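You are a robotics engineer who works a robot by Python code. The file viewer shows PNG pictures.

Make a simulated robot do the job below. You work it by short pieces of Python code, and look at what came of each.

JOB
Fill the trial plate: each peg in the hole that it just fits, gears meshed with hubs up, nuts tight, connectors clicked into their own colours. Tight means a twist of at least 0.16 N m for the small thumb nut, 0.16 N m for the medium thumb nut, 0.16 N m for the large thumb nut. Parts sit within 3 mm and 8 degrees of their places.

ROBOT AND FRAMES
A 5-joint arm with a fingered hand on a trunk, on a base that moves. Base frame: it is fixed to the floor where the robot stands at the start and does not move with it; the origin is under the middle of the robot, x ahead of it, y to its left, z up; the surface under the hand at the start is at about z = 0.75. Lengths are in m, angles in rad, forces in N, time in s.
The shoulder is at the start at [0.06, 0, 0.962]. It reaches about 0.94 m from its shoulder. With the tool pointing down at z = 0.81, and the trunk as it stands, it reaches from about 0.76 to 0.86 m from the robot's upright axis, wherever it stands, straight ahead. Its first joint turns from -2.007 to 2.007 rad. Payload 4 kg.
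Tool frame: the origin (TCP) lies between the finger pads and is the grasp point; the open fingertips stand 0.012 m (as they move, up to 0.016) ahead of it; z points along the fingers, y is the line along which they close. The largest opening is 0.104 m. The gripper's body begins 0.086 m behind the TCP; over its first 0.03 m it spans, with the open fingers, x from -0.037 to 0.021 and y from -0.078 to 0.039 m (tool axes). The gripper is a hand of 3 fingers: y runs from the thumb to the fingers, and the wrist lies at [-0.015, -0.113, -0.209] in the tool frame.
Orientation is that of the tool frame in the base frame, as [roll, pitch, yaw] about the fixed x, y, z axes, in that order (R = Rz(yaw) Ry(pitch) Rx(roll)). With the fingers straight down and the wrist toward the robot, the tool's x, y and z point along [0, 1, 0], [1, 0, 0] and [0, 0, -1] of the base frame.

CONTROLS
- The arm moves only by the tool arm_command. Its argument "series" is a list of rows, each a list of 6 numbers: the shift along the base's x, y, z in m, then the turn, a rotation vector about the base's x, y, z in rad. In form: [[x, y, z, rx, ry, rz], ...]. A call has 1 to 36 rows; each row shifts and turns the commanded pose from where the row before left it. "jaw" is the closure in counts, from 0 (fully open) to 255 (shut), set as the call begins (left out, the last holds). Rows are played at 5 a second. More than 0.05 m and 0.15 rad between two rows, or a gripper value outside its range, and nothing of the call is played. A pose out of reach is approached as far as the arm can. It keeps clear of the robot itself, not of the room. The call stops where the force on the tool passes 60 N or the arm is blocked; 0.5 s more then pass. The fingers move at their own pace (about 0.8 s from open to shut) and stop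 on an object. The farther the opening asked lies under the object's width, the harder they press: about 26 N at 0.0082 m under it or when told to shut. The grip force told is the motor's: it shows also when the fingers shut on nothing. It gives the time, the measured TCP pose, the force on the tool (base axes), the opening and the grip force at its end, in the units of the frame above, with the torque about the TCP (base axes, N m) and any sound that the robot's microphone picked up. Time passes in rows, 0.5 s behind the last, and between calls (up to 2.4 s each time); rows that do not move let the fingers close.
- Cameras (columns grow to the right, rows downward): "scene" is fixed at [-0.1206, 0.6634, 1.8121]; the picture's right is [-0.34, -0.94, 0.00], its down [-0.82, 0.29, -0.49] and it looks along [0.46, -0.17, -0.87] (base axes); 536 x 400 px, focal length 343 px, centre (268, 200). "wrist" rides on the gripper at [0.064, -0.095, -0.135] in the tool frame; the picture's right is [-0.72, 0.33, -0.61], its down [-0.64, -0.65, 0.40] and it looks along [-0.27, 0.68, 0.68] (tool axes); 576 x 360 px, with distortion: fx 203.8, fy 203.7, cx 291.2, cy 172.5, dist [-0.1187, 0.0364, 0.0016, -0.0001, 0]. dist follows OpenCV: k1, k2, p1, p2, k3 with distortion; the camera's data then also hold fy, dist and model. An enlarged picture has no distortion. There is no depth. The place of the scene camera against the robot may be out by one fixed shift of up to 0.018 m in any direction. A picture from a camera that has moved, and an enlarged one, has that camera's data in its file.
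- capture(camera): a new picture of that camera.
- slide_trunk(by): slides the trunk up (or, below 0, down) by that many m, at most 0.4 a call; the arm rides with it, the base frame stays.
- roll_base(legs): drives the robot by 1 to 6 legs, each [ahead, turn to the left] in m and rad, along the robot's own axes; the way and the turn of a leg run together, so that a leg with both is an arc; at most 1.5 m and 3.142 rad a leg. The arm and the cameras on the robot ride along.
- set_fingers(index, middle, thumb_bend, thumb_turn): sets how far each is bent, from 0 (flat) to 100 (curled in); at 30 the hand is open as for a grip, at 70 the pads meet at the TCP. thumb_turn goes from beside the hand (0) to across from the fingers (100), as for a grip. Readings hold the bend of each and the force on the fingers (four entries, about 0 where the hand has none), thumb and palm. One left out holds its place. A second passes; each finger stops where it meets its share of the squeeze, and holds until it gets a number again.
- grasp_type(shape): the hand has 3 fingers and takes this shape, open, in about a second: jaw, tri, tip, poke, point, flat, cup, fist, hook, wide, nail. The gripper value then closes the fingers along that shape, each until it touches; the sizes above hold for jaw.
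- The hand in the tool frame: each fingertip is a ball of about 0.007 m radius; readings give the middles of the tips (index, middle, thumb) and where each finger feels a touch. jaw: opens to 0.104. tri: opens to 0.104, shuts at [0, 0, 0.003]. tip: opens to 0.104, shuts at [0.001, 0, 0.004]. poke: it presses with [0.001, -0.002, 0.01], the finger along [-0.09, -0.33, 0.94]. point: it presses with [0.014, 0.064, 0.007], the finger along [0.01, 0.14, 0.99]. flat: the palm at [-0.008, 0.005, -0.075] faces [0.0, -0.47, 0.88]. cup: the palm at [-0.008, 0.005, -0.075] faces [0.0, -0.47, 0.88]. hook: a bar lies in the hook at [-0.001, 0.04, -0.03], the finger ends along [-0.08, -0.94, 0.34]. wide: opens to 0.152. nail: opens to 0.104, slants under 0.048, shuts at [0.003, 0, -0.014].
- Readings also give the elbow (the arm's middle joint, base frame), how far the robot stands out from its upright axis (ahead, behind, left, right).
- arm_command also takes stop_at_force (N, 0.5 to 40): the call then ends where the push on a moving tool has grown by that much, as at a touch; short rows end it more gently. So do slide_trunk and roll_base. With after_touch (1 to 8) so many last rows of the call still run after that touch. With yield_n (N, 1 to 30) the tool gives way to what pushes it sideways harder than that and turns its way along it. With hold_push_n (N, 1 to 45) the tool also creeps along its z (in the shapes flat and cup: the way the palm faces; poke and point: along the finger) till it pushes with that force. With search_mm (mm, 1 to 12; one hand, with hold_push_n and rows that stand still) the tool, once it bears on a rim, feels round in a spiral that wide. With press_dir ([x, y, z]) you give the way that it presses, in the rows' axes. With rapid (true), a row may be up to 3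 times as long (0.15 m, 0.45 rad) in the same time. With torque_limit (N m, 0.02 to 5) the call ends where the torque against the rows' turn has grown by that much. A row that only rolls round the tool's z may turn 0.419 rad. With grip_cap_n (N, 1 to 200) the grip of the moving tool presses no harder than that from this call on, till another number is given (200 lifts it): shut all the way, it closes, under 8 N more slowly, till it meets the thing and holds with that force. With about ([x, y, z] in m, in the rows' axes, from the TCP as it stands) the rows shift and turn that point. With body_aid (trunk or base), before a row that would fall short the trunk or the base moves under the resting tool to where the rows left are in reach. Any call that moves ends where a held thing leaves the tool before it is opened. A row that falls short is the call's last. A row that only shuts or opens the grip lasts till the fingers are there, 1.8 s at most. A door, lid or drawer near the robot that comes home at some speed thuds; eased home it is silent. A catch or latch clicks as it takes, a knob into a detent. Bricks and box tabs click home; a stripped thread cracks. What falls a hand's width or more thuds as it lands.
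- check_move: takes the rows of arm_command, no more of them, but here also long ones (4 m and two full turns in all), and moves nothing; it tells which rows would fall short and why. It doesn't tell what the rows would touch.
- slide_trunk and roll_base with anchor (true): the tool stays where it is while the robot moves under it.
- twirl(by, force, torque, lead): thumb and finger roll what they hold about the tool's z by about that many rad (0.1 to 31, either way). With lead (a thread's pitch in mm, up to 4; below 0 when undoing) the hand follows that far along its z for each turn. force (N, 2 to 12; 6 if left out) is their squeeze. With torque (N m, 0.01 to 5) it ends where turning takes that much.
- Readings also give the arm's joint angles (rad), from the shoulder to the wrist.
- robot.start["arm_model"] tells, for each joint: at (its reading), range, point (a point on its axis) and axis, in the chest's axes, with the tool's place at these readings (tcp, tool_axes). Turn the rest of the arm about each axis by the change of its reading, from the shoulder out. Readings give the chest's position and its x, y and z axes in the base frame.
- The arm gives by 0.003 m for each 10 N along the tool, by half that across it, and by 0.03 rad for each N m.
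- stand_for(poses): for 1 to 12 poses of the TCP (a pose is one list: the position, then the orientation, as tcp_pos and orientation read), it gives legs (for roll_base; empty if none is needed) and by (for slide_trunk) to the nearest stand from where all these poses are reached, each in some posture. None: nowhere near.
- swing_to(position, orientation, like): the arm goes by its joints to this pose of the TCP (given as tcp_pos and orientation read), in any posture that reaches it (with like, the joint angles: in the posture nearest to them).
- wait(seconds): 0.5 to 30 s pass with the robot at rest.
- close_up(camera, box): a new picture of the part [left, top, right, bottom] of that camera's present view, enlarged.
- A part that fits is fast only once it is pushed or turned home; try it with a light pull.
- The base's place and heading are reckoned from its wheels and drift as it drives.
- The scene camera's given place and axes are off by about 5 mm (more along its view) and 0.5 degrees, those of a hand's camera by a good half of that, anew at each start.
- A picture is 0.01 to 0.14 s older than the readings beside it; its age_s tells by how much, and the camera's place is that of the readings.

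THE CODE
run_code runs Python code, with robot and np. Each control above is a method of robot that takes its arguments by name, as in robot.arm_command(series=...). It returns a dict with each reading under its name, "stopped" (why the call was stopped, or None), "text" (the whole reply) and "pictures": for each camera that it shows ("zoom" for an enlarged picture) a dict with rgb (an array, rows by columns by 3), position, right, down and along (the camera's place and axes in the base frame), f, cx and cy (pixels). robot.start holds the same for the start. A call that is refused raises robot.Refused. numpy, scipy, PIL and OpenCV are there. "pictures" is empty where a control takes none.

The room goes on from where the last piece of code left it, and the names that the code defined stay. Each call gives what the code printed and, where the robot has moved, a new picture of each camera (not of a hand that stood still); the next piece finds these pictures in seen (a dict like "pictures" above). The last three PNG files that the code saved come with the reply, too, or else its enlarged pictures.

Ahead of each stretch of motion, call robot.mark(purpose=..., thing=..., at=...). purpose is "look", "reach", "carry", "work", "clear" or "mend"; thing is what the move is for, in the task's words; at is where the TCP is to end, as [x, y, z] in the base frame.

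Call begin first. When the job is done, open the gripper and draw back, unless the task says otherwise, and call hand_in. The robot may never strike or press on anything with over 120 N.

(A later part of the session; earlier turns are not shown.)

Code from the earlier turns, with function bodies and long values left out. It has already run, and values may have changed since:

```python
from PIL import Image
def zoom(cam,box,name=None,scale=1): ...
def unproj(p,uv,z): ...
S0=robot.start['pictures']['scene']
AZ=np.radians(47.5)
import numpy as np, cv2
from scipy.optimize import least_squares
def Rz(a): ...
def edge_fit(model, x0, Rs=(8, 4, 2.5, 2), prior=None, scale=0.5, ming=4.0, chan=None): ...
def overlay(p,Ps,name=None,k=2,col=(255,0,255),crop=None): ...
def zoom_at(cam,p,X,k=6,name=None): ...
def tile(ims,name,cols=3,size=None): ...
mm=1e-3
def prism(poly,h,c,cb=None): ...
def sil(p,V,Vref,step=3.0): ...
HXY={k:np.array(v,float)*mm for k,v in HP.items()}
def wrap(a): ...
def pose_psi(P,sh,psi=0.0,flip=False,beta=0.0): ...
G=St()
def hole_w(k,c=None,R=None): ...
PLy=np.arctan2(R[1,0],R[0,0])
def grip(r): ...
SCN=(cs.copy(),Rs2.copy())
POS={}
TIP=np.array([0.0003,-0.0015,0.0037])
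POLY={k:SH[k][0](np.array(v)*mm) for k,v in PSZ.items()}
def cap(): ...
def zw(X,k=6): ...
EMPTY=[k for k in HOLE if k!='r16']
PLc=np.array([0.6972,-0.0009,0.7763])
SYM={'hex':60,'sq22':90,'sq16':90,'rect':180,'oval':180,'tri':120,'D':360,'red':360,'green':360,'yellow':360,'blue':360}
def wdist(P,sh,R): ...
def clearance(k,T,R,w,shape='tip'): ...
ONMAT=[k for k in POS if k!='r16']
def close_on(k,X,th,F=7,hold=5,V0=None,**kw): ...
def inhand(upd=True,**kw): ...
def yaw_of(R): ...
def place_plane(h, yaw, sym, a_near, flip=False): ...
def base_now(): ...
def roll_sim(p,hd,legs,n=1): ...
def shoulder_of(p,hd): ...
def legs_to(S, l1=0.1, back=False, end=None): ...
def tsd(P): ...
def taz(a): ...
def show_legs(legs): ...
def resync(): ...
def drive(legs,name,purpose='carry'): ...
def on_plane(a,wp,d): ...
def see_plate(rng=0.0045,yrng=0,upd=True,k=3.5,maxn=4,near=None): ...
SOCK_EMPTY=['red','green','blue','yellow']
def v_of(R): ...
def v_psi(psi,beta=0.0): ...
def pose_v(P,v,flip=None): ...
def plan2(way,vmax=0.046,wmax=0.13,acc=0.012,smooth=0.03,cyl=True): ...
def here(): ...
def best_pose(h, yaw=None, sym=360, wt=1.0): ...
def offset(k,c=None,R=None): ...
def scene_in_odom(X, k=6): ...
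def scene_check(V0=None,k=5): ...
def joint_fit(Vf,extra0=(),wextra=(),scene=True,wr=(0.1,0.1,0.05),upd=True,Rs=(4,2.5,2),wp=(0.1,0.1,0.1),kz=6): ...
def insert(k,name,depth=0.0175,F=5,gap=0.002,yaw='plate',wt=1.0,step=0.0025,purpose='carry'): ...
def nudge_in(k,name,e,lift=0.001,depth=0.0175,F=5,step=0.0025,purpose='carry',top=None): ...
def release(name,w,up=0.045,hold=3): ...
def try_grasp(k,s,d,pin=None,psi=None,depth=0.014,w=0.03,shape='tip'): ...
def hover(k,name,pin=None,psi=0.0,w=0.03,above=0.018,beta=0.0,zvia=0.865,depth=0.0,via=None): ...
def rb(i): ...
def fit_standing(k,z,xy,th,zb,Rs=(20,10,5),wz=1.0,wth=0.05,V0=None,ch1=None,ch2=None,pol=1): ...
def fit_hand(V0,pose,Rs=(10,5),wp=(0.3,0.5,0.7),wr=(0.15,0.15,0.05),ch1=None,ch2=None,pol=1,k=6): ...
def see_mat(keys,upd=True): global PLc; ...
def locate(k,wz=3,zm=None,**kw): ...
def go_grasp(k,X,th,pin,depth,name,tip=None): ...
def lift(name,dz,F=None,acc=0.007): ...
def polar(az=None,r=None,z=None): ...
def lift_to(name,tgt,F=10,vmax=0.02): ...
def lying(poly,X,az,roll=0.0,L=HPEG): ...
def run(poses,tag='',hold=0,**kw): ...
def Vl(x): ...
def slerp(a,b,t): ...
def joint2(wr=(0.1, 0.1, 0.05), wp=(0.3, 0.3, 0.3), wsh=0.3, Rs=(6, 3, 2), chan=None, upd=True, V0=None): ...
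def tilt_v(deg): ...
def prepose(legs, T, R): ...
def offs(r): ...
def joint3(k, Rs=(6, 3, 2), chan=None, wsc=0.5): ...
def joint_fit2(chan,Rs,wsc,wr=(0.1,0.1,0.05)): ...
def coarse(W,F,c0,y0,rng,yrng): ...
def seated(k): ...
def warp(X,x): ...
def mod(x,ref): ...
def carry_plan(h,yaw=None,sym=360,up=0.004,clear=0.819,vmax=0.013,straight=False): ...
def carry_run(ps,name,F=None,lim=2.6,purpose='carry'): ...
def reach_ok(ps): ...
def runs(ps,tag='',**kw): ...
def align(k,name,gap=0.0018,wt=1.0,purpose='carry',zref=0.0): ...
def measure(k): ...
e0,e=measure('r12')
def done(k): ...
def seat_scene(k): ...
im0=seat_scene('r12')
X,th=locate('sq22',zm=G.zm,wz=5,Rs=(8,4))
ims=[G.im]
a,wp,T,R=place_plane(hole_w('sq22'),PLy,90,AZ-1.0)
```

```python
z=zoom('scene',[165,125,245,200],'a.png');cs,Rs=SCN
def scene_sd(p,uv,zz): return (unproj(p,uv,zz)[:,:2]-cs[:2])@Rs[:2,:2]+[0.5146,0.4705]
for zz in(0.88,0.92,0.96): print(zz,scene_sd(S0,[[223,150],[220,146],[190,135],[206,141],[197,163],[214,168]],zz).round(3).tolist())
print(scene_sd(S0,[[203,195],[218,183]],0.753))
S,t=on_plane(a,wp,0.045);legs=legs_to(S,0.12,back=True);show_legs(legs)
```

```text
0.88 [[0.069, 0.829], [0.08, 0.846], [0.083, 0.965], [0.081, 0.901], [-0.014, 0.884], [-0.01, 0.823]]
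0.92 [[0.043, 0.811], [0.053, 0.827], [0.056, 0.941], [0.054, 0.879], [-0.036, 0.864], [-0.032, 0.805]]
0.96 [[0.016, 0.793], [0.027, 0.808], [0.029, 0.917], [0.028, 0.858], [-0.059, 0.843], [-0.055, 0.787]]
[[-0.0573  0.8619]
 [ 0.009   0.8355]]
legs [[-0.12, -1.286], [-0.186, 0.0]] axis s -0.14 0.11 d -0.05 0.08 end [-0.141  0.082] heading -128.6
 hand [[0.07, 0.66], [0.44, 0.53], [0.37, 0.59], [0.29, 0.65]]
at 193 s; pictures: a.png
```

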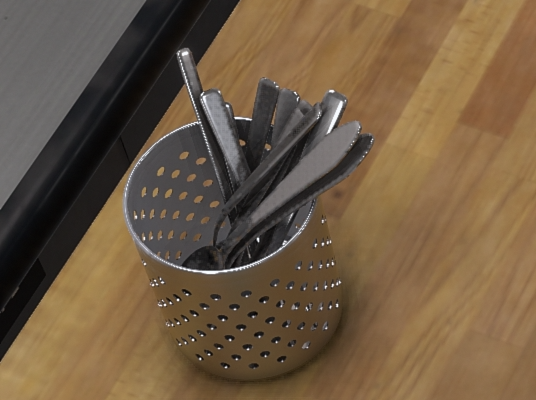

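```python
def move_held(tgt,name,v=None,vmax=0.015):
    p0,v0=here();robot.mark(purpose='carry',thing=name,at=tgt.tolist())
    r=runs(plan2([(p0,v0),(tgt,v0 if v is None else v)],vmax=vmax,acc=0.004,wmax=0.05),'carry');print(offs(r));cap();return r
def cur_az(): d=G.cmd[0]-G.sh;return np.arctan2(d[1],d[0])
r=move_held(polar(az=cur_az()-np.radians(20),r=0.64),'large square peg');inhand();Image.fromarray(G.im).save('a.png')
a,wp,T,R=place_plane(hole_w('sq22'),PLy,90,AZ-1.0);print(taz(a));S,t=on_plane(a,wp,0.048);print(t)
p,hd=base_now();tr=wrap(PLy+np.pi/2+np.radians(-103)-hd)
mk=lambda x:[[float(x[0]),float(tr)],[float(x[1]),0.0]]
s=least_squares(lambda x:shoulder_of(*roll_sim(p,hd,mk(x))[-1])-S[:2],[0.1,-0.3]).x;legs=mk(s);show_legs(legs)
```

```text
[[-0.3, -4.9, -0.2], [0.8, 5.4, -0.3]]
inhand d [-0.02  1.38  1.92 -3.34  0.41 -3.64] o [-10.26  -2.63  27.05] lean [2.3 0.9] yaw -54.9 71 208 0.14
-60.94233555520966
0.577290938674673
legs [[0.118, -0.839], [-0.342, 0.0]] axis s -0.1 0.23 d -0.03 0.06 end [-0.104  0.061] heading -103.0
 hand [[0.26, 0.64], [0.58, 0.54], [0.41, 0.58], [0.25, 0.62]]
at 197 s; pictures: scene, wrist, a.png
```

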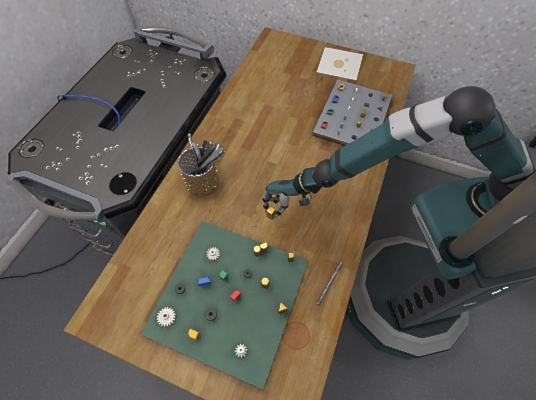

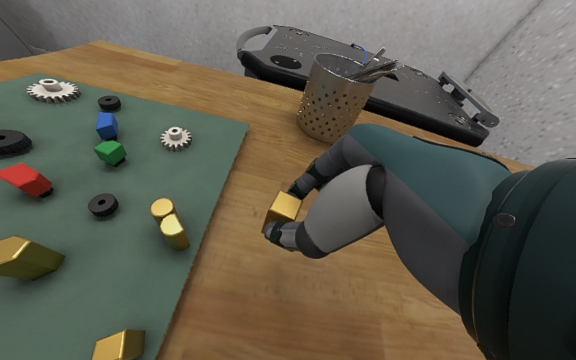

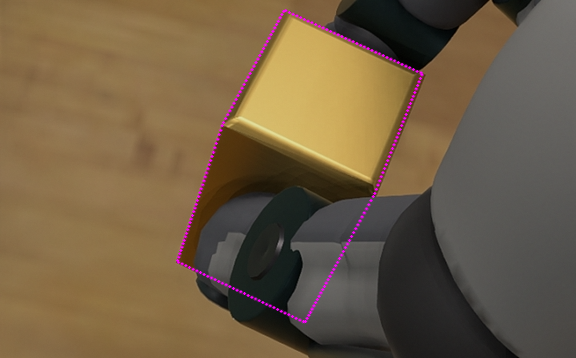

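```python
r=drive(legs,'large square peg');print(offs(r));cap();G.ims2=[]
ps=carry_plan(hole_w('sq22'),PLy,90,up=0.006,vmax=0.015)
r=carry_run(ps,'large square peg')
see_plate(rng=0.009,yrng=0.7);im=G.ims[0];e0,e=measure('sq22');tile([im]+G.ims,'a.png',3)
```

```text
legs [[0.118, -0.839], [-0.342, 0.0]] axis s -0.1 0.23 d -0.03 0.06 end [-0.104  0.061] heading -103.0
 hand [[0.26, 0.64], [0.58, 0.54], [0.41, 0.58], [0.25, 0.62]]
drove None t 4.5 landed off [ 1.7 -2.7] 0.25 [-0.0331, 0.1101, -0.958] [-0.0323, 0.1096, 1.0426]
[[-0.3, -2.8, 0.2], [0.8, 6.3, -0.1]]
heading error 0.2 -> -0.0, tilt 0.1
32 rows
[[1.0, -2.3, -0.1], [-0.9, 4.6, 0.1]] 11.7
plate shift [ 4.7  4.5 -0.4] yaw 0.38 tilt [-0.08 -0.05] score 1.18 721 733 0.18 sd [0.03 0.04 0.04]
inhand d [ 0.22 -1.22 -1.47  0.42 -0.23  1.77] o [-10.12  -3.7   25.55] lean [-0.1  0.4] yaw -130.6 140 211 0.07
bottom-hole [-5.45 -3.59  5.09] in plate axes [-1.66 -6.31  5.09] heading 1.2 lean [-0.3  0.2]
joint [-0.11  0.18  0.69  1.11  0.15  0.03 -0.5 ] 275 375 0.13 sd [0.17 0.15 0.33 0.23 0.09 0.13 0.24]
bottom-hole [-5.22 -3.64  5.78] in plate axes [-1.45 -6.19  5.78] heading 1.2 lean [-1.4  0. ]
at 209 s; pictures: scene, wrist, a.png
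```

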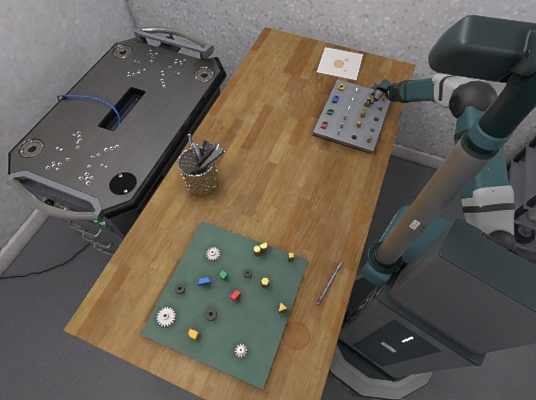

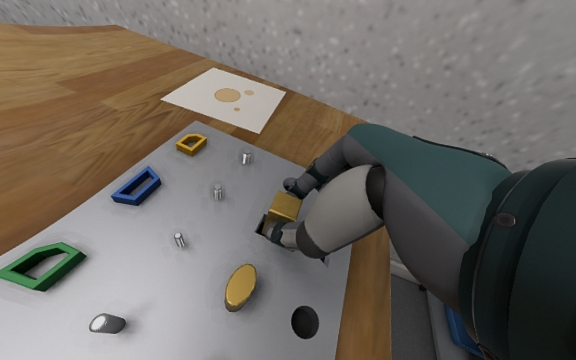

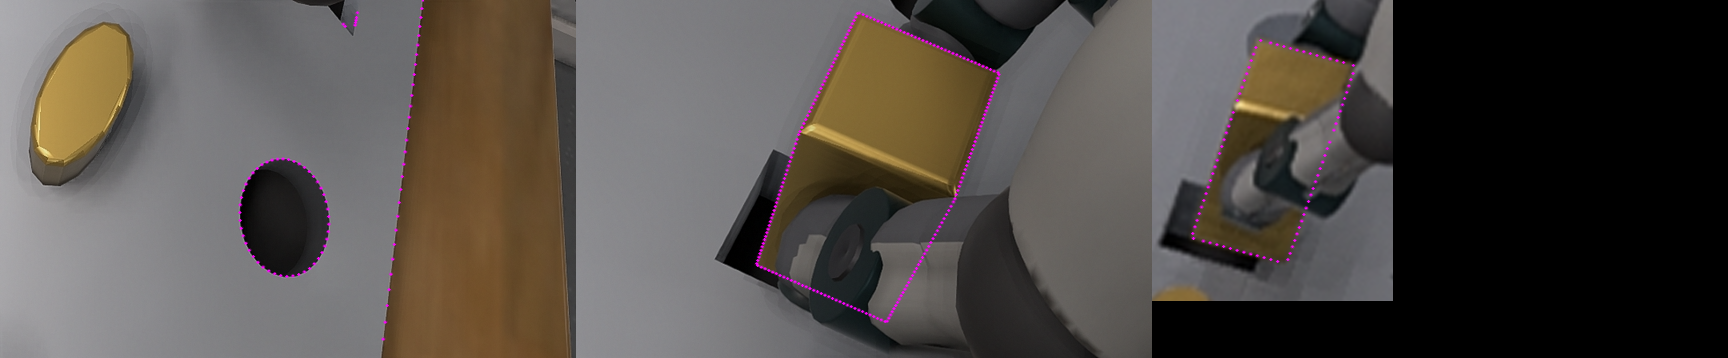

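```python
def finish(k,name,depth=0.0175,F=5):
    align(k,name);e0,e=measure(k);ims=G.ims
    if np.linalg.norm((e-e0)[:2])<0.0025 and np.linalg.norm(e[:2])<0.004:
        r=nudge_in(k,name,e,lift=0,depth=depth,F=F);cap()
    else: print('not inserted: the views disagree')
    tile(ims+[zw(hole_w(k)+[0,0,0.012])['rgb']],'a.png',3)
finish('sq22','large square peg')
```

```text
heading error 1.2 -> -0.1, tilt 0.6
plate shift [-1.5  1.2  0.3] yaw 0.06 tilt [-0.04  0.16] score 1.21 742 747 0.16 sd [0.03 0.04 0.04]
inhand d [-0.38  0.07  0.54 -1.44 -0.32 -0.03] o [-10.21  -3.92  25.45] lean [ 1.5 -1. ] yaw -131.3 140 210 0.06
bottom-hole [-0.39  0.11  1.52] in plate axes [-0.36 -0.18  1.52] heading 0.5 lean [1.7 0.1]
joint [ 0.33 -0.2  -0.11  1.46  0.18  0.04  0.  ] 271 372 0.12 sd [0.18 0.15 0.37 0.24 0.09 0.13 0.26]
bottom-hole [ 0.38 -0.4   1.4 ] in plate axes [ 0.55 -0.04  1.4 ] heading 0.5 lean [ 0.2 -0.1]
None depth 17.5
w 0.0152 F 11.9 tips [[1.2, 12.8, 3.7], [-8.7, -2.3, -58.6], [1.9, -19.1, 3.2]] touch [[0.1, 8.3, 5.2], None, [1.5, -14.6, 3.9]] ff [12.6, 0.0, 0.1, 0.0, 13.5, 0.0] f [-0.4, 1.3, 2.3] tq [-0.01, -0.02, 0.05]
at 212 s; pictures: scene, wrist, a.png
```

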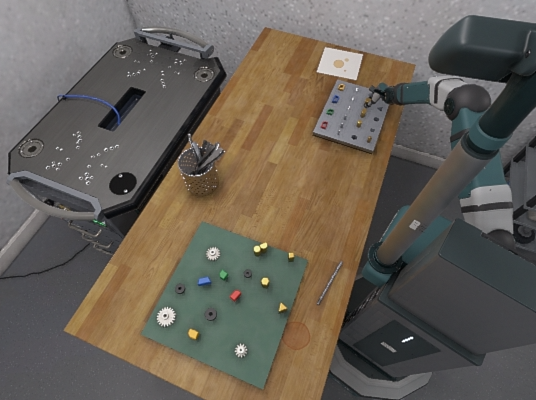

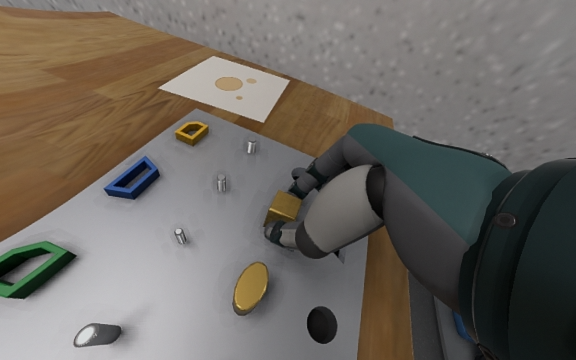

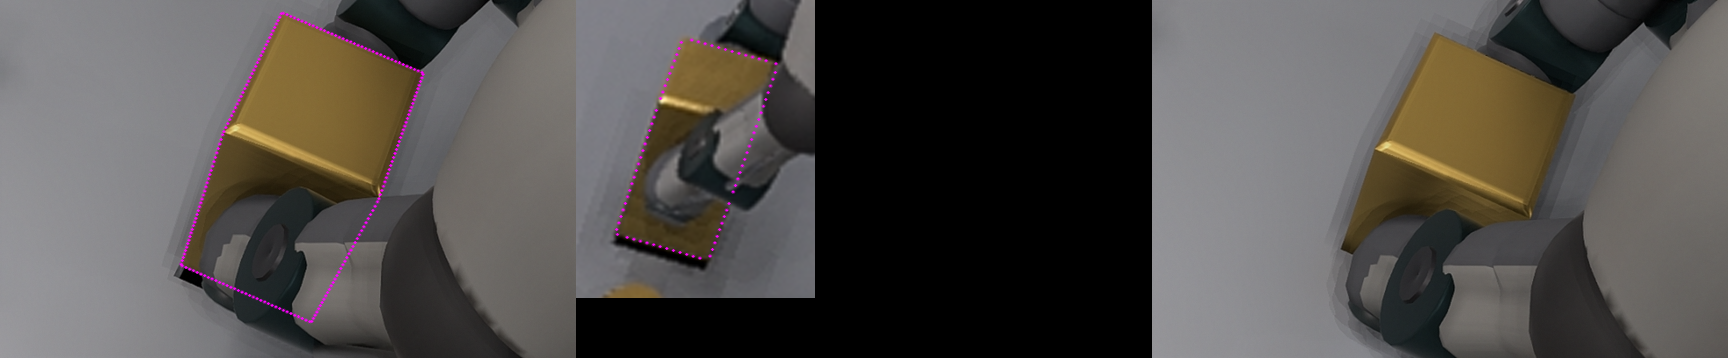

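```python
r=release('large square peg',0.031,up=0.05,hold=2);done('sq22')
r=drive([[0.0,float(np.radians(24))]],'large round peg','reach')
for psi in(-15,-22,-30): try_grasp('r22',*tsd(G.sh)[0].round(3),psi=psi,w=0.029,depth=0.016)
r=hover('r22','large round peg',psi=np.radians(-24),w=0.028);im0=seat_scene('sq22')
see_mat(['hex','tri','r22']);X,th=locate('r22',zm=G.zm,wz=5,Rs=(8,4));ims=[im0,G.im];locate('D',zm=G.zm,wz=5,Rs=(8,4));tile(ims+[G.im],'a.png',3)
```

```text
legs [[0.0, 0.419]] axis s -0.1 -0.1 d 0.06 0.06 end [-0.104  0.058] heading -79.2
 hand [[0.49, 0.56], [0.37, 0.68]]
drove None t 1.8 landed off [-0.1  0.1] 0.42 [-0.0329, 0.1098, -0.537] [-0.0339, 0.1103, 1.0418]
r22 (np.float64(-0.045), np.float64(0.07)) a 12.0 psi -15.0 wrist 0.42 {'D': -1.6, 'nS': 57.8}
r22 (np.float64(-0.045), np.float64(0.07)) a 11.5 psi -22.0 wrist 0.41 {'D': 0.2, 'nS': 55.1}
r22 (np.float64(-0.045), np.float64(0.07)) a 11.1 psi -30.0 wrist 0.396 {'D': 2.3, 'nS': 52.0}
psi -24.0 a 11.2 J1 89.9 wrist 0.403 17
sq22 seat x,y,height,heading [ 0.07  0.33 25.93  0.49] 108 108
mat [-4.77 -0.92  1.18 -0.  ] 200 860 0.33
r22 off [-0.17 -0.12 -0.11  0.  ] 66 130 0.23
D off [ 0.15  0.85  0.05 -3.1 ] 64 144 0.45
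at 220 s; pictures: scene, wrist, a.png
```

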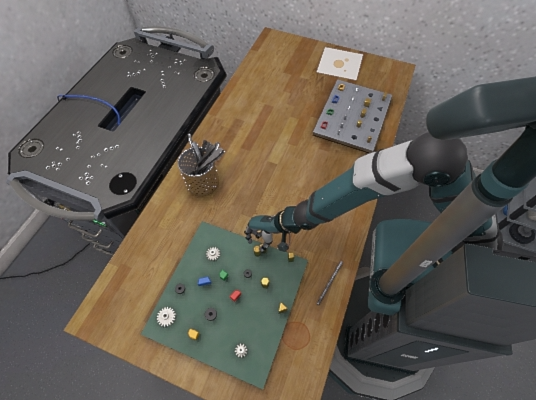

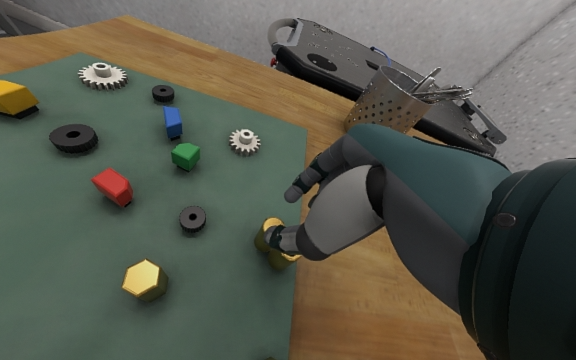

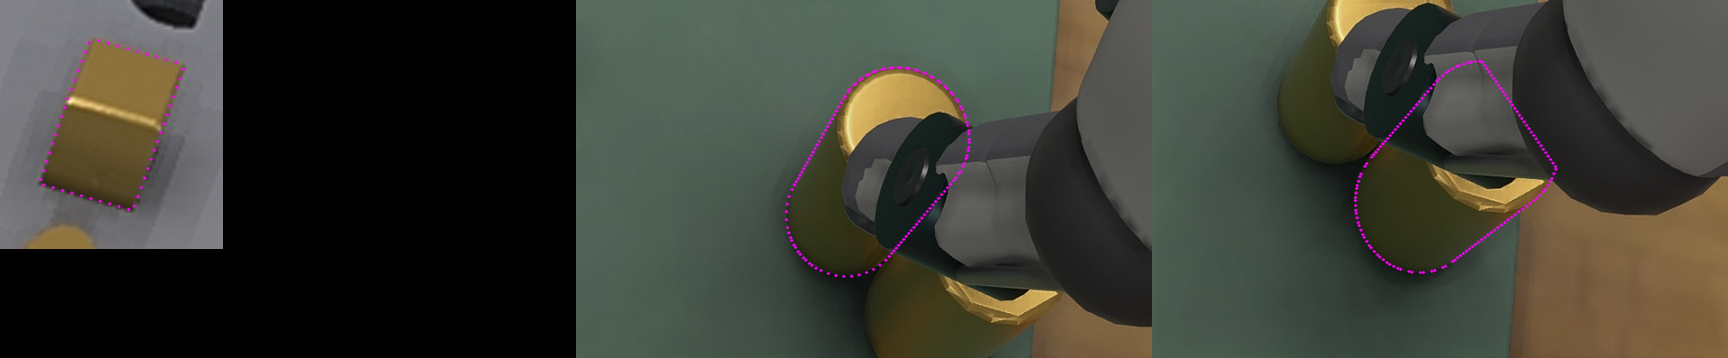

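```python
best=None
for psi in(-30,-34,-38,-42):
    gp=X+[0,0,0.027];a,R=pose_psi(gp,G.sh,np.radians(psi));T=gp-R@TIP;print(psi,clearance('r22',T,R,0.029),wdist(T,G.sh,R).round(3))
psi=np.radians(-38);gp=X+[0,0,0.042+0.012];a,R=pose_psi(gp,G.sh,psi);tgt=G.cmd[0]+(gp-R@TIP-G.T)
robot.mark(purpose='reach',thing='large round peg',at=tgt.tolist())
r=runs(plan2([here(),(tgt,v_of(R))],acc=0.012),'turn');G.psi=psi;cap()
see_mat(['hex','r22']);X,th=locate('r22',zm=G.zm,wz=5,Rs=(8,4));ims=[G.im]
Xd,thd=locate('D',zm=G.zm,wz=5,Rs=(8,4));print(np.linalg.norm(Xd-X));tile(ims+G.ims[:1],'a.png',2)
```

```text
-30 {'D': np.float64(2.3), 'nS': np.float64(52.7)} 0.392
-34 {'D': np.float64(3.2), 'nS': np.float64(51.2)} 0.384
-38 {'D': np.float64(4.1), 'nS': np.float64(49.7)} 0.374
-42 {'D': np.float64(5.0), 'nS': np.float64(48.2)} 0.365
mat [-0.26 -0.67  1.5  -0.02] 166 264 0.48
r22 off [ 0.05 -0.02 -0.11  0.  ] 58 143 0.22
D off [ 0.33  1.    0.03 -1.64] 39 153 0.19
0.023271744745441303
at 222 s; pictures: scene, wrist, a.png
```

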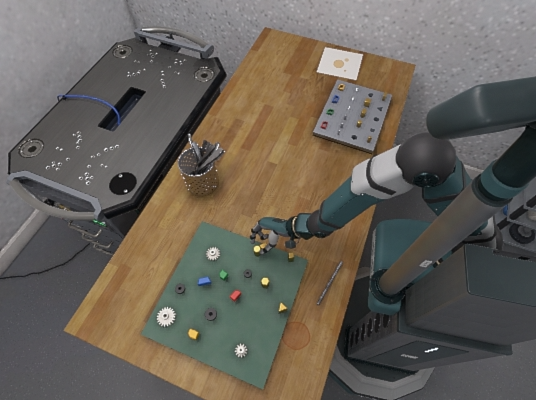

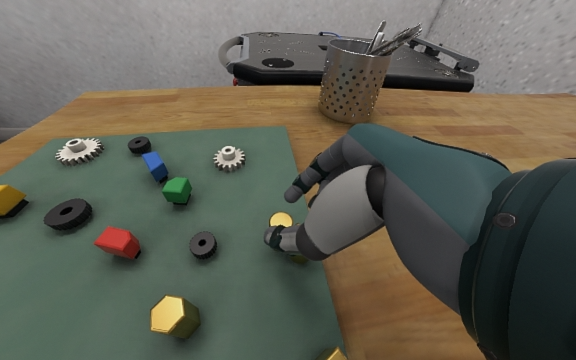

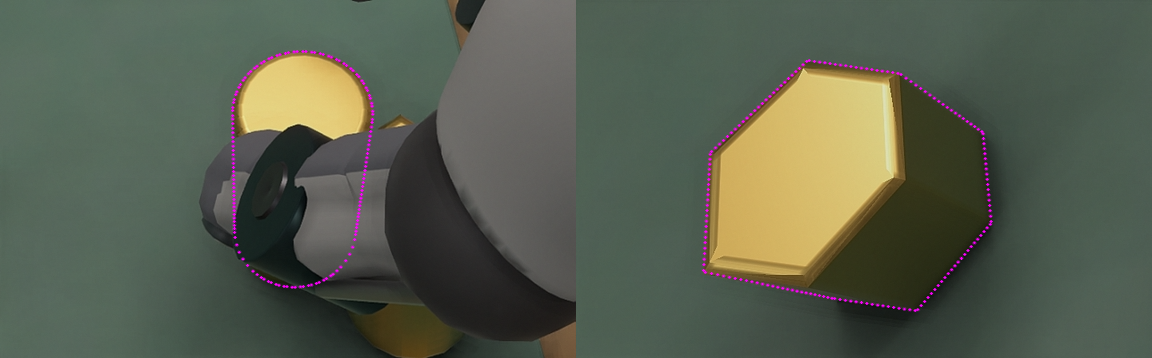

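```python
TIP=np.array([0.0003,-0.002,0.0037])
r=go_grasp('r22',X,th,None,0.015,'large round peg');cap()
X,th=locate('r22',zm=G.zm,wz=3,Rs=(10,5));print('peg in tool',(G.R.T@(X+[0,0,0.027]-G.T)/mm).round(2))
close_on('r22',X,th,F=6,hold=4);ims=[G.im];print(offs(G.r))
away=(X-Xd)*[1,1,0];away/=np.linalg.norm(away);p0,v=here();tgt=p0+away*0.006+[0,0,0.058]
robot.mark(purpose='carry',thing='large round peg',at=tgt.tolist())
r=runs(plan2([(p0,v),(p0+away*0.003+[0,0,0.005],v),(tgt,v)],acc=0.003,vmax=0.014,smooth=0.004),'lift',jaw=255,grip_cap_n=10);grip(r);print(offs(r));cap();inhand();ims.append(G.im);tile(ims,'a.png',2)
```

```text
move [ -0.1   0.7 -26.4] psi -38.0
r22 off [ 0.39 -0.83 -0.28 -0.  ] 61 168 0.24
peg in tool [-0.16 -2.92  1.83]
w 0.0147 F 6.0 tips [[-1.3, 15.0, 4.3], [-8.1, -3.2, -57.6], [-0.1, -16.9, 3.6]] touch [[0.1, 9.9, 3.8], None, [0.2, -11.0, 4.3]] ff [5.8, 0.1, 0.0, 0.0, 6.3, 0.0] f [-0.5, -0.25, 0.01] tq [-0.02, -0.04, 0.0]
inhand d [ 0.03  2.93  1.32 -1.31  0.68  0.  ] o [-15.9   -0.64  25.2 ] lean [1.4 0.5] yaw -41.8 77 168 0.18
[[1.4, -5.1, -0.5], [0.3, 5.9, 0.7]]
w 0.0148 F 10.0 tips [[-1.3, 15.0, 4.3], [-7.7, -2.1, -59.3], [0.0, -16.8, 3.4]] touch [[0.6, 10.6, 3.2], None, [0.2, -11.3, 3.7]] ff [8.7, 0.1, 0.1, 0.1, 8.6, 0.0] f [0.2, 0.2, -1.3] tq [0.04, 0.03, -0.03]
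[[1.9, -4.4, -1.1], [0.2, 5.5, 0.3]]
inhand d [-0.25  0.11 -0.14  0.21 -0.14 -0.  ] o [-16.16  -0.43  25.05] lean [1.2 0.5] yaw -41.4 86 168 0.13
at 228 s; pictures: scene, wrist, a.png
```

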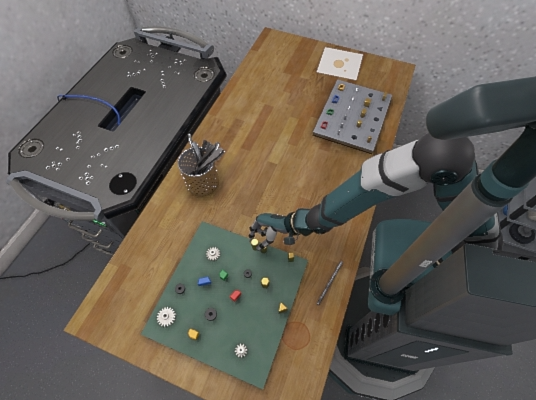

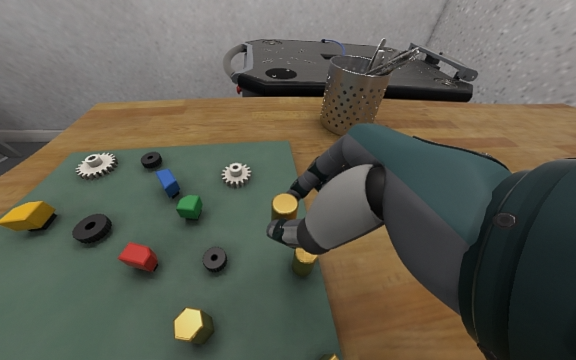

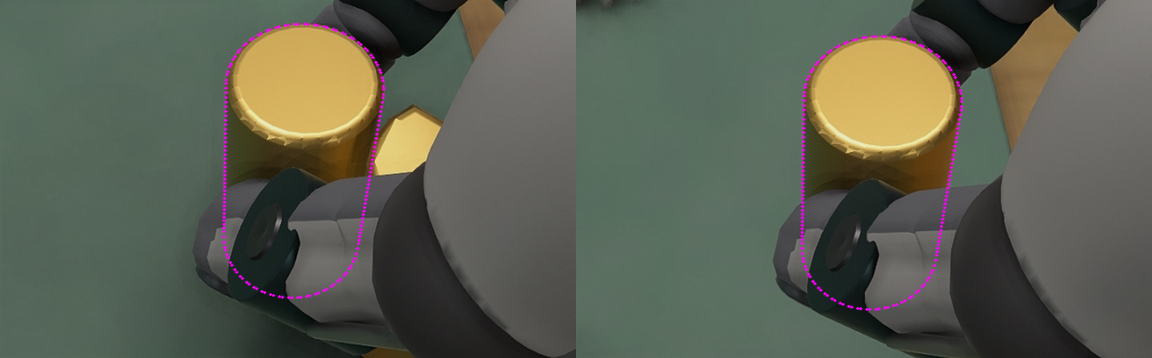

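```python
G.ims2=[]
ps=carry_plan(hole_w('r22'),up=0.006,vmax=0.0105)
r=carry_run(ps,'large round peg',lim=1.8)
see_plate(rng=0.009,yrng=0.7);im=G.ims[0];e0,e=measure('r22');tile(G.ims2+G.ims,'a.png',2)
```

```text
81 rows
[[2.2, -4.4, -0.3], [-0.2, 5.7, 0.3]] 9.3
[[1.4, -4.5, 0.2], [-0.3, 4.4, -0.6]] 9.4
[[1.7, -4.1, -0.4], [0.9, 5.2, -0.1]] 9.3
plate shift [6.3 0.6 0.8] yaw 0.02 tilt [0.06 0.02] score 1.23 1256 1334 0.22 sd [0.04 0.03 0.06]
inhand d [-0.12  0.03  0.33  1.13  0.08 -0.  ] o [-16.11  -0.05  25.51] lean [-0.6  0.5] yaw -116.7 86 168 0.14
bottom-hole [-3.84 -0.05  6.06] in plate axes [-2.84 -2.59  6.06] heading -0.0 lean [-0.8  0. ]
joint [-0.59  0.49  1.04 -0.44  0.17 -1.78 -0.71] 159 292 0.19 sd [0.37 0.29 0.56 0.73 0.21 2.99 0.39]
bottom-hole [-4.54  0.58  7.11] in plate axes [-3.77 -2.59  7.1 ] heading 0.0 lean [-0.3 -0.1]
at 246 s; pictures: scene, wrist, a.png
```

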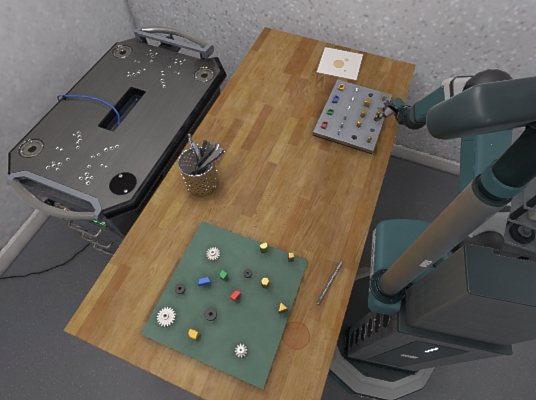

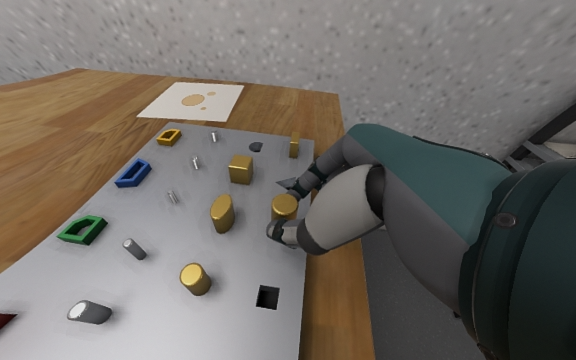

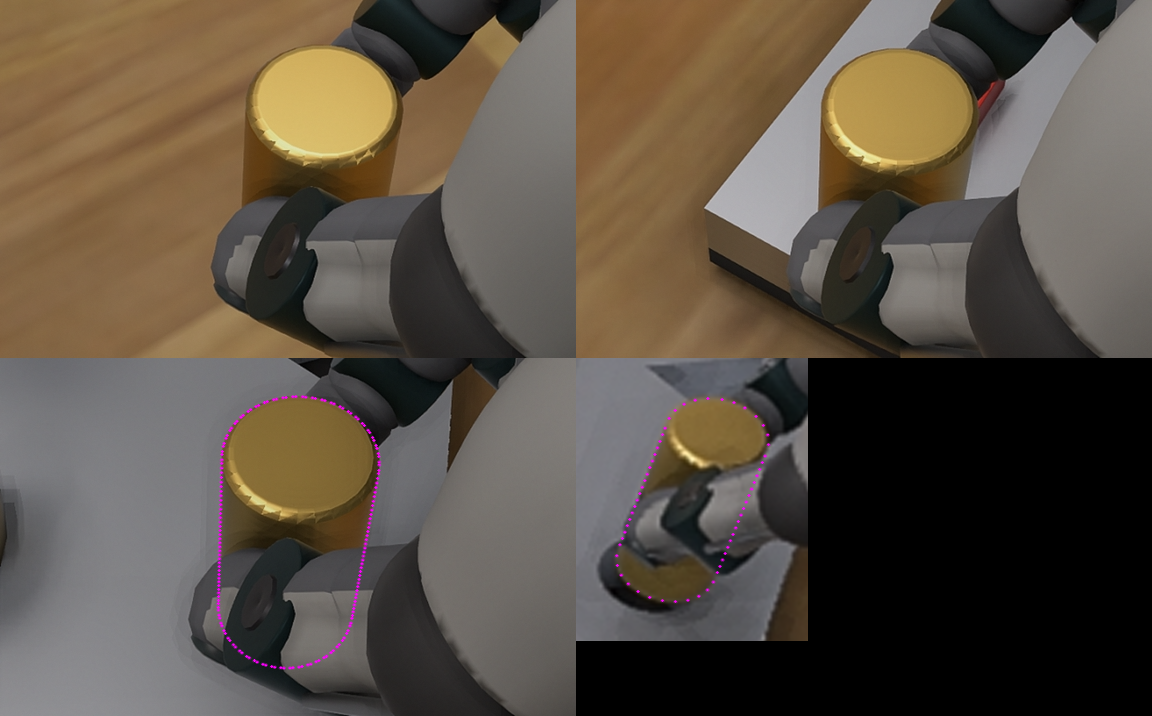

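```python
for k in POS: POS[k][0]=POS[k][0]+np.array([-4.5,-0.3])*mm
finish('r22','large round peg')
```

```text
plate shift [ 0.2 -0.2  0.7] yaw 0.03 tilt [ 0.04 -0.09] score 1.2 1193 1271 0.22 sd [0.04 0.03 0.06]
inhand d [-0.43  0.75  0.99  0.62 -0.08  0.  ] o [-16.03   0.01  25.57] lean [-0.3  0.3] yaw -118.4 84 166 0.12
bottom-hole [ 1.62 -0.41  0.79] in plate axes [1.49 0.77 0.79] heading 0.0 lean [-0.4  0.1]
joint [-0.71  0.53  0.89 -1.55  0.29  2.44 -0.61] 160 293 0.23 sd [0.29 0.23 0.49 0.51 0.19 2.9  0.35]
bottom-hole [0.46 0.47 1.69] in plate axes [0.03 0.66 1.69] heading 0.0 lean [1.2 0.2]
None depth 17.5
w 0.0166 F 10.1 tips [[-1.3, 15.0, 4.3], [-7.7, -2.1, -59.3], [-0.3, -15.8, 3.4]] touch [[0.3, 10.3, 3.6], None, [-0.7, -11.5, 2.8]] ff [10.0, 0.0, 0.0, 0.0, 10.5, 0.0] f [-1.1, 0.2, 3.9] tq [-0.01, -0.05, 0.01]
at 249 s; pictures: scene, wrist, a.png
```

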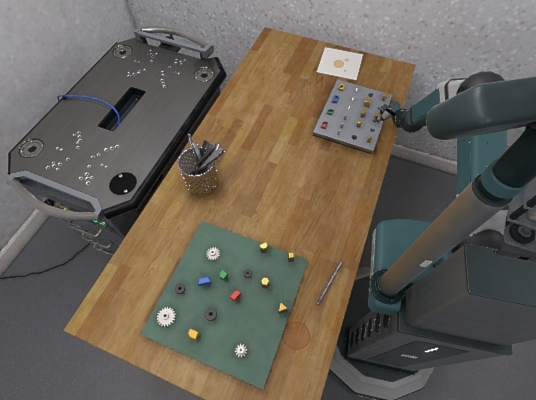

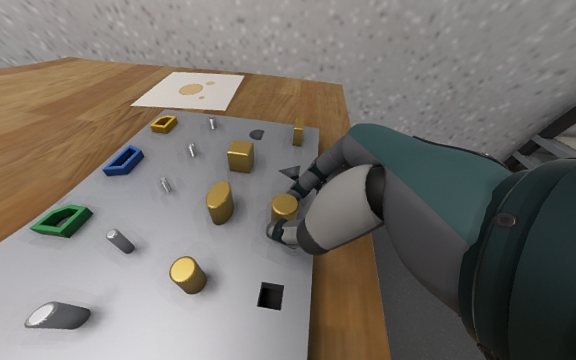

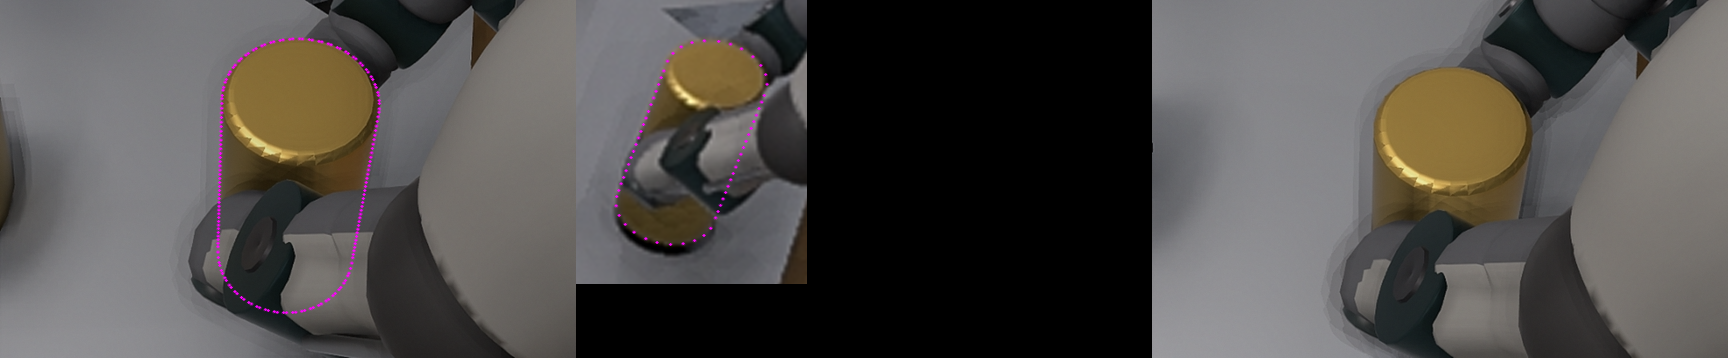

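```python
release('large round peg',0.031,up=0.05,hold=2); done('r22')
try:
    print(seat_scene('r22'))
except Exception as ex:
    print('seat_scene',ex)
import inspect
names=[n for n,v in list(globals().items()) if callable(v) and hasattr(v,'__code__')]
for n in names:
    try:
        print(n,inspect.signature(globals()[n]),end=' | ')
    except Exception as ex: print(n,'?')
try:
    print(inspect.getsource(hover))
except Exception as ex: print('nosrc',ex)
```

```text
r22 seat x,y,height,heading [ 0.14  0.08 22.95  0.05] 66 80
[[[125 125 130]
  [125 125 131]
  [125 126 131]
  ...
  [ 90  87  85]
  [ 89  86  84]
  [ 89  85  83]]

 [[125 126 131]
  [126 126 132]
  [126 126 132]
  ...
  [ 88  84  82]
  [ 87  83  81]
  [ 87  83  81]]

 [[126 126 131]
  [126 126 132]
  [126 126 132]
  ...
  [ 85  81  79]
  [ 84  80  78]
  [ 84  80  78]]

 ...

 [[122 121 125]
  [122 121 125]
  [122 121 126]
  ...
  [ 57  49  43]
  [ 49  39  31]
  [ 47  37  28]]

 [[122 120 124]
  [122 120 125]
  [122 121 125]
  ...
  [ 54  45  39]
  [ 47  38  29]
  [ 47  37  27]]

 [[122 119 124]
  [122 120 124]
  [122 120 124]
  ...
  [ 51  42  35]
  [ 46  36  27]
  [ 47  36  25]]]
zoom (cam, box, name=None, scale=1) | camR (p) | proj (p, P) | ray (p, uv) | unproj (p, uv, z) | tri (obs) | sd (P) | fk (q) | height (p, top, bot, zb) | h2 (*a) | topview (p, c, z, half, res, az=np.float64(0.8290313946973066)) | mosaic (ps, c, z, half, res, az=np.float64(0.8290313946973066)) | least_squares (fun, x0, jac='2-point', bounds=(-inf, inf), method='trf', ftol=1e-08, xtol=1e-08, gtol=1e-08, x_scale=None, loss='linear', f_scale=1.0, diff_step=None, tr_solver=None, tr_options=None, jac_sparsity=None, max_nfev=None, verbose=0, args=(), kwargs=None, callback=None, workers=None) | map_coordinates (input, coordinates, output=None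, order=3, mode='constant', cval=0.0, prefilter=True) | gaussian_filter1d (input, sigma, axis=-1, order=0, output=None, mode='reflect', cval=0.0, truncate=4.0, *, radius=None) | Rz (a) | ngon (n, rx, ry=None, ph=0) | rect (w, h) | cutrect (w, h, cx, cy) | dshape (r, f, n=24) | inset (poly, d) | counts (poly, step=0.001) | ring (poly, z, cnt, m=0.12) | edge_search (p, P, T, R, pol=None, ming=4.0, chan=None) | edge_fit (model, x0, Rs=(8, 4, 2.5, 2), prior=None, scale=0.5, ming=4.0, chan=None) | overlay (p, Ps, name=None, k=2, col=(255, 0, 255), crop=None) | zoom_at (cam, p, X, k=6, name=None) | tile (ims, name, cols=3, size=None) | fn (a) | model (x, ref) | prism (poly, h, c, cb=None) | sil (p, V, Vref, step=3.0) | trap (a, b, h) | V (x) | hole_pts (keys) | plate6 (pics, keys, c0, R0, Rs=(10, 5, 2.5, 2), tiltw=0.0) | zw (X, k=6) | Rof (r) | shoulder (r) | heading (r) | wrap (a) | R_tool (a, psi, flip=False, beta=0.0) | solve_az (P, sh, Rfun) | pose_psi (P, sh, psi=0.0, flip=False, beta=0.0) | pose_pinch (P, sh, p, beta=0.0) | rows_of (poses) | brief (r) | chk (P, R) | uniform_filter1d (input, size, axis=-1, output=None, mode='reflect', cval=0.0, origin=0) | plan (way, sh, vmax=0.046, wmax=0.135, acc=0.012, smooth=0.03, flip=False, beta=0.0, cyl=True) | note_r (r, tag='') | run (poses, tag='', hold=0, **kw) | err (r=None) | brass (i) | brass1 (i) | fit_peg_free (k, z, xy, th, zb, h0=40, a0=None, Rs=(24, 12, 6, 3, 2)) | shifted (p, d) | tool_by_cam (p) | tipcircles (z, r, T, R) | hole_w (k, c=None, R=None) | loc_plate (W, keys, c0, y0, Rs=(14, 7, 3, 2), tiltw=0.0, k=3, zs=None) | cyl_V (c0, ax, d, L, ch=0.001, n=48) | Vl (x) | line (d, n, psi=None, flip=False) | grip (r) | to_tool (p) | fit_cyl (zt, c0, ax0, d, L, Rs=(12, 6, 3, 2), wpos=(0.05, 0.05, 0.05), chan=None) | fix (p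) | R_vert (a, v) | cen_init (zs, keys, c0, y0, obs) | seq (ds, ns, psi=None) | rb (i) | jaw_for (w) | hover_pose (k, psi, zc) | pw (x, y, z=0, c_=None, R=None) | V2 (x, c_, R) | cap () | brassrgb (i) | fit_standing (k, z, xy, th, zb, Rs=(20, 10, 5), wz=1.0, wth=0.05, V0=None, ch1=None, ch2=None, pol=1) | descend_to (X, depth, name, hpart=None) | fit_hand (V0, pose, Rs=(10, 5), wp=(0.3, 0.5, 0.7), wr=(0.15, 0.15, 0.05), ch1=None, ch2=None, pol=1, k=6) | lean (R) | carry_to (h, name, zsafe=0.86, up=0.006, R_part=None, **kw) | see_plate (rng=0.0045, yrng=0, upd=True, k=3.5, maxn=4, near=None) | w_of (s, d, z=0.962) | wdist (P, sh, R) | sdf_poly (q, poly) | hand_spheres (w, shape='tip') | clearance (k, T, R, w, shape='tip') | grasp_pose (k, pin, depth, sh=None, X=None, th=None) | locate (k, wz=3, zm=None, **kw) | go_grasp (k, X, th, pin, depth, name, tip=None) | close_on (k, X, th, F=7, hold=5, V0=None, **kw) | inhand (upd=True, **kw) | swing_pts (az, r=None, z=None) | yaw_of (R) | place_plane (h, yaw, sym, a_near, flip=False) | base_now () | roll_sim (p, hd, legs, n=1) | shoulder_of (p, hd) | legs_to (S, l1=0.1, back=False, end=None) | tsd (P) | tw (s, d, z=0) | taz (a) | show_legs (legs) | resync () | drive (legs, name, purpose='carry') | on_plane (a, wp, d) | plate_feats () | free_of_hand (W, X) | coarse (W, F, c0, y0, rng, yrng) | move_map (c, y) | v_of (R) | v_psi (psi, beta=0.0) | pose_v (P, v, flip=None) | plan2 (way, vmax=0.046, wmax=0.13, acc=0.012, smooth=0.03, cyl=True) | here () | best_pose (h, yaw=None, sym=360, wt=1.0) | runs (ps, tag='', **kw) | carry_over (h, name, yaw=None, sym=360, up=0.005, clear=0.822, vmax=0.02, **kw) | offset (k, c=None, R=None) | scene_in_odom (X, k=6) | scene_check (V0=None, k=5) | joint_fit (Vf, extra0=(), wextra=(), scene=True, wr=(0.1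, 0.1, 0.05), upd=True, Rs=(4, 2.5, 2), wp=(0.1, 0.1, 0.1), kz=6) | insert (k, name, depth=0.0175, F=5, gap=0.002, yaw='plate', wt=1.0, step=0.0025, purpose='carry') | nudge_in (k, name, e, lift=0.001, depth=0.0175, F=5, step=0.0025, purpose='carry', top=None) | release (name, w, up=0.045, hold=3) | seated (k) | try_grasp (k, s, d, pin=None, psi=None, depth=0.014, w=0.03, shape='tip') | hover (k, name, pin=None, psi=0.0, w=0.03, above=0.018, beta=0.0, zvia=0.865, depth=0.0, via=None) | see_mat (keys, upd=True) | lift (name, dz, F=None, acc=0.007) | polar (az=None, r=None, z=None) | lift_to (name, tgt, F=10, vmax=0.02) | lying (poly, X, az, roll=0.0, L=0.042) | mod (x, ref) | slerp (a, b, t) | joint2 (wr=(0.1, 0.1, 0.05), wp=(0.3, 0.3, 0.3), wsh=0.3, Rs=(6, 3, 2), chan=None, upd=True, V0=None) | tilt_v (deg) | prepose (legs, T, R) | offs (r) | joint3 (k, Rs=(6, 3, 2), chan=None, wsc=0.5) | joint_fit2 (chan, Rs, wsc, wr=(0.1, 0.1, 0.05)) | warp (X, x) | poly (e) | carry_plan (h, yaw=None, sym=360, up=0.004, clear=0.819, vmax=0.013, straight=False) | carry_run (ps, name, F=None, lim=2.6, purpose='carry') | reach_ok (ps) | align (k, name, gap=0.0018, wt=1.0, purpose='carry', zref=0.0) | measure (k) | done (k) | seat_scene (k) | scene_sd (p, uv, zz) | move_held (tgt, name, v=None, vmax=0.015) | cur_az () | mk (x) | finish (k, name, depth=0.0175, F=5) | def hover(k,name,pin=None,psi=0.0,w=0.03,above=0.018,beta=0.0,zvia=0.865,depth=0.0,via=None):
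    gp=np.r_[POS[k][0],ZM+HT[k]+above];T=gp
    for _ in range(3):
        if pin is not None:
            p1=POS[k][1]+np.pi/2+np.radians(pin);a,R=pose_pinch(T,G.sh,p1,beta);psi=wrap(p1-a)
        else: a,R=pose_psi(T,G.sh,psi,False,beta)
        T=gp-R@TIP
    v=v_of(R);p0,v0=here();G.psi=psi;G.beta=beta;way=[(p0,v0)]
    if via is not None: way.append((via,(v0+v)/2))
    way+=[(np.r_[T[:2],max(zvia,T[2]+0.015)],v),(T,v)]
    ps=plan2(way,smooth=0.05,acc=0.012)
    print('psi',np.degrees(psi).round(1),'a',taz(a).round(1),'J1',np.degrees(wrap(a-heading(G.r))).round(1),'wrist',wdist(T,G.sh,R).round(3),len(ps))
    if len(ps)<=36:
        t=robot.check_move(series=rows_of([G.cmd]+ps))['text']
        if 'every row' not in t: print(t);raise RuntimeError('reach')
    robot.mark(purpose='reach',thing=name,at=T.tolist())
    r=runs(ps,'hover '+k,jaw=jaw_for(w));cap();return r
at 252 s; pictures: scene, wrist, 587_zoom.png
```

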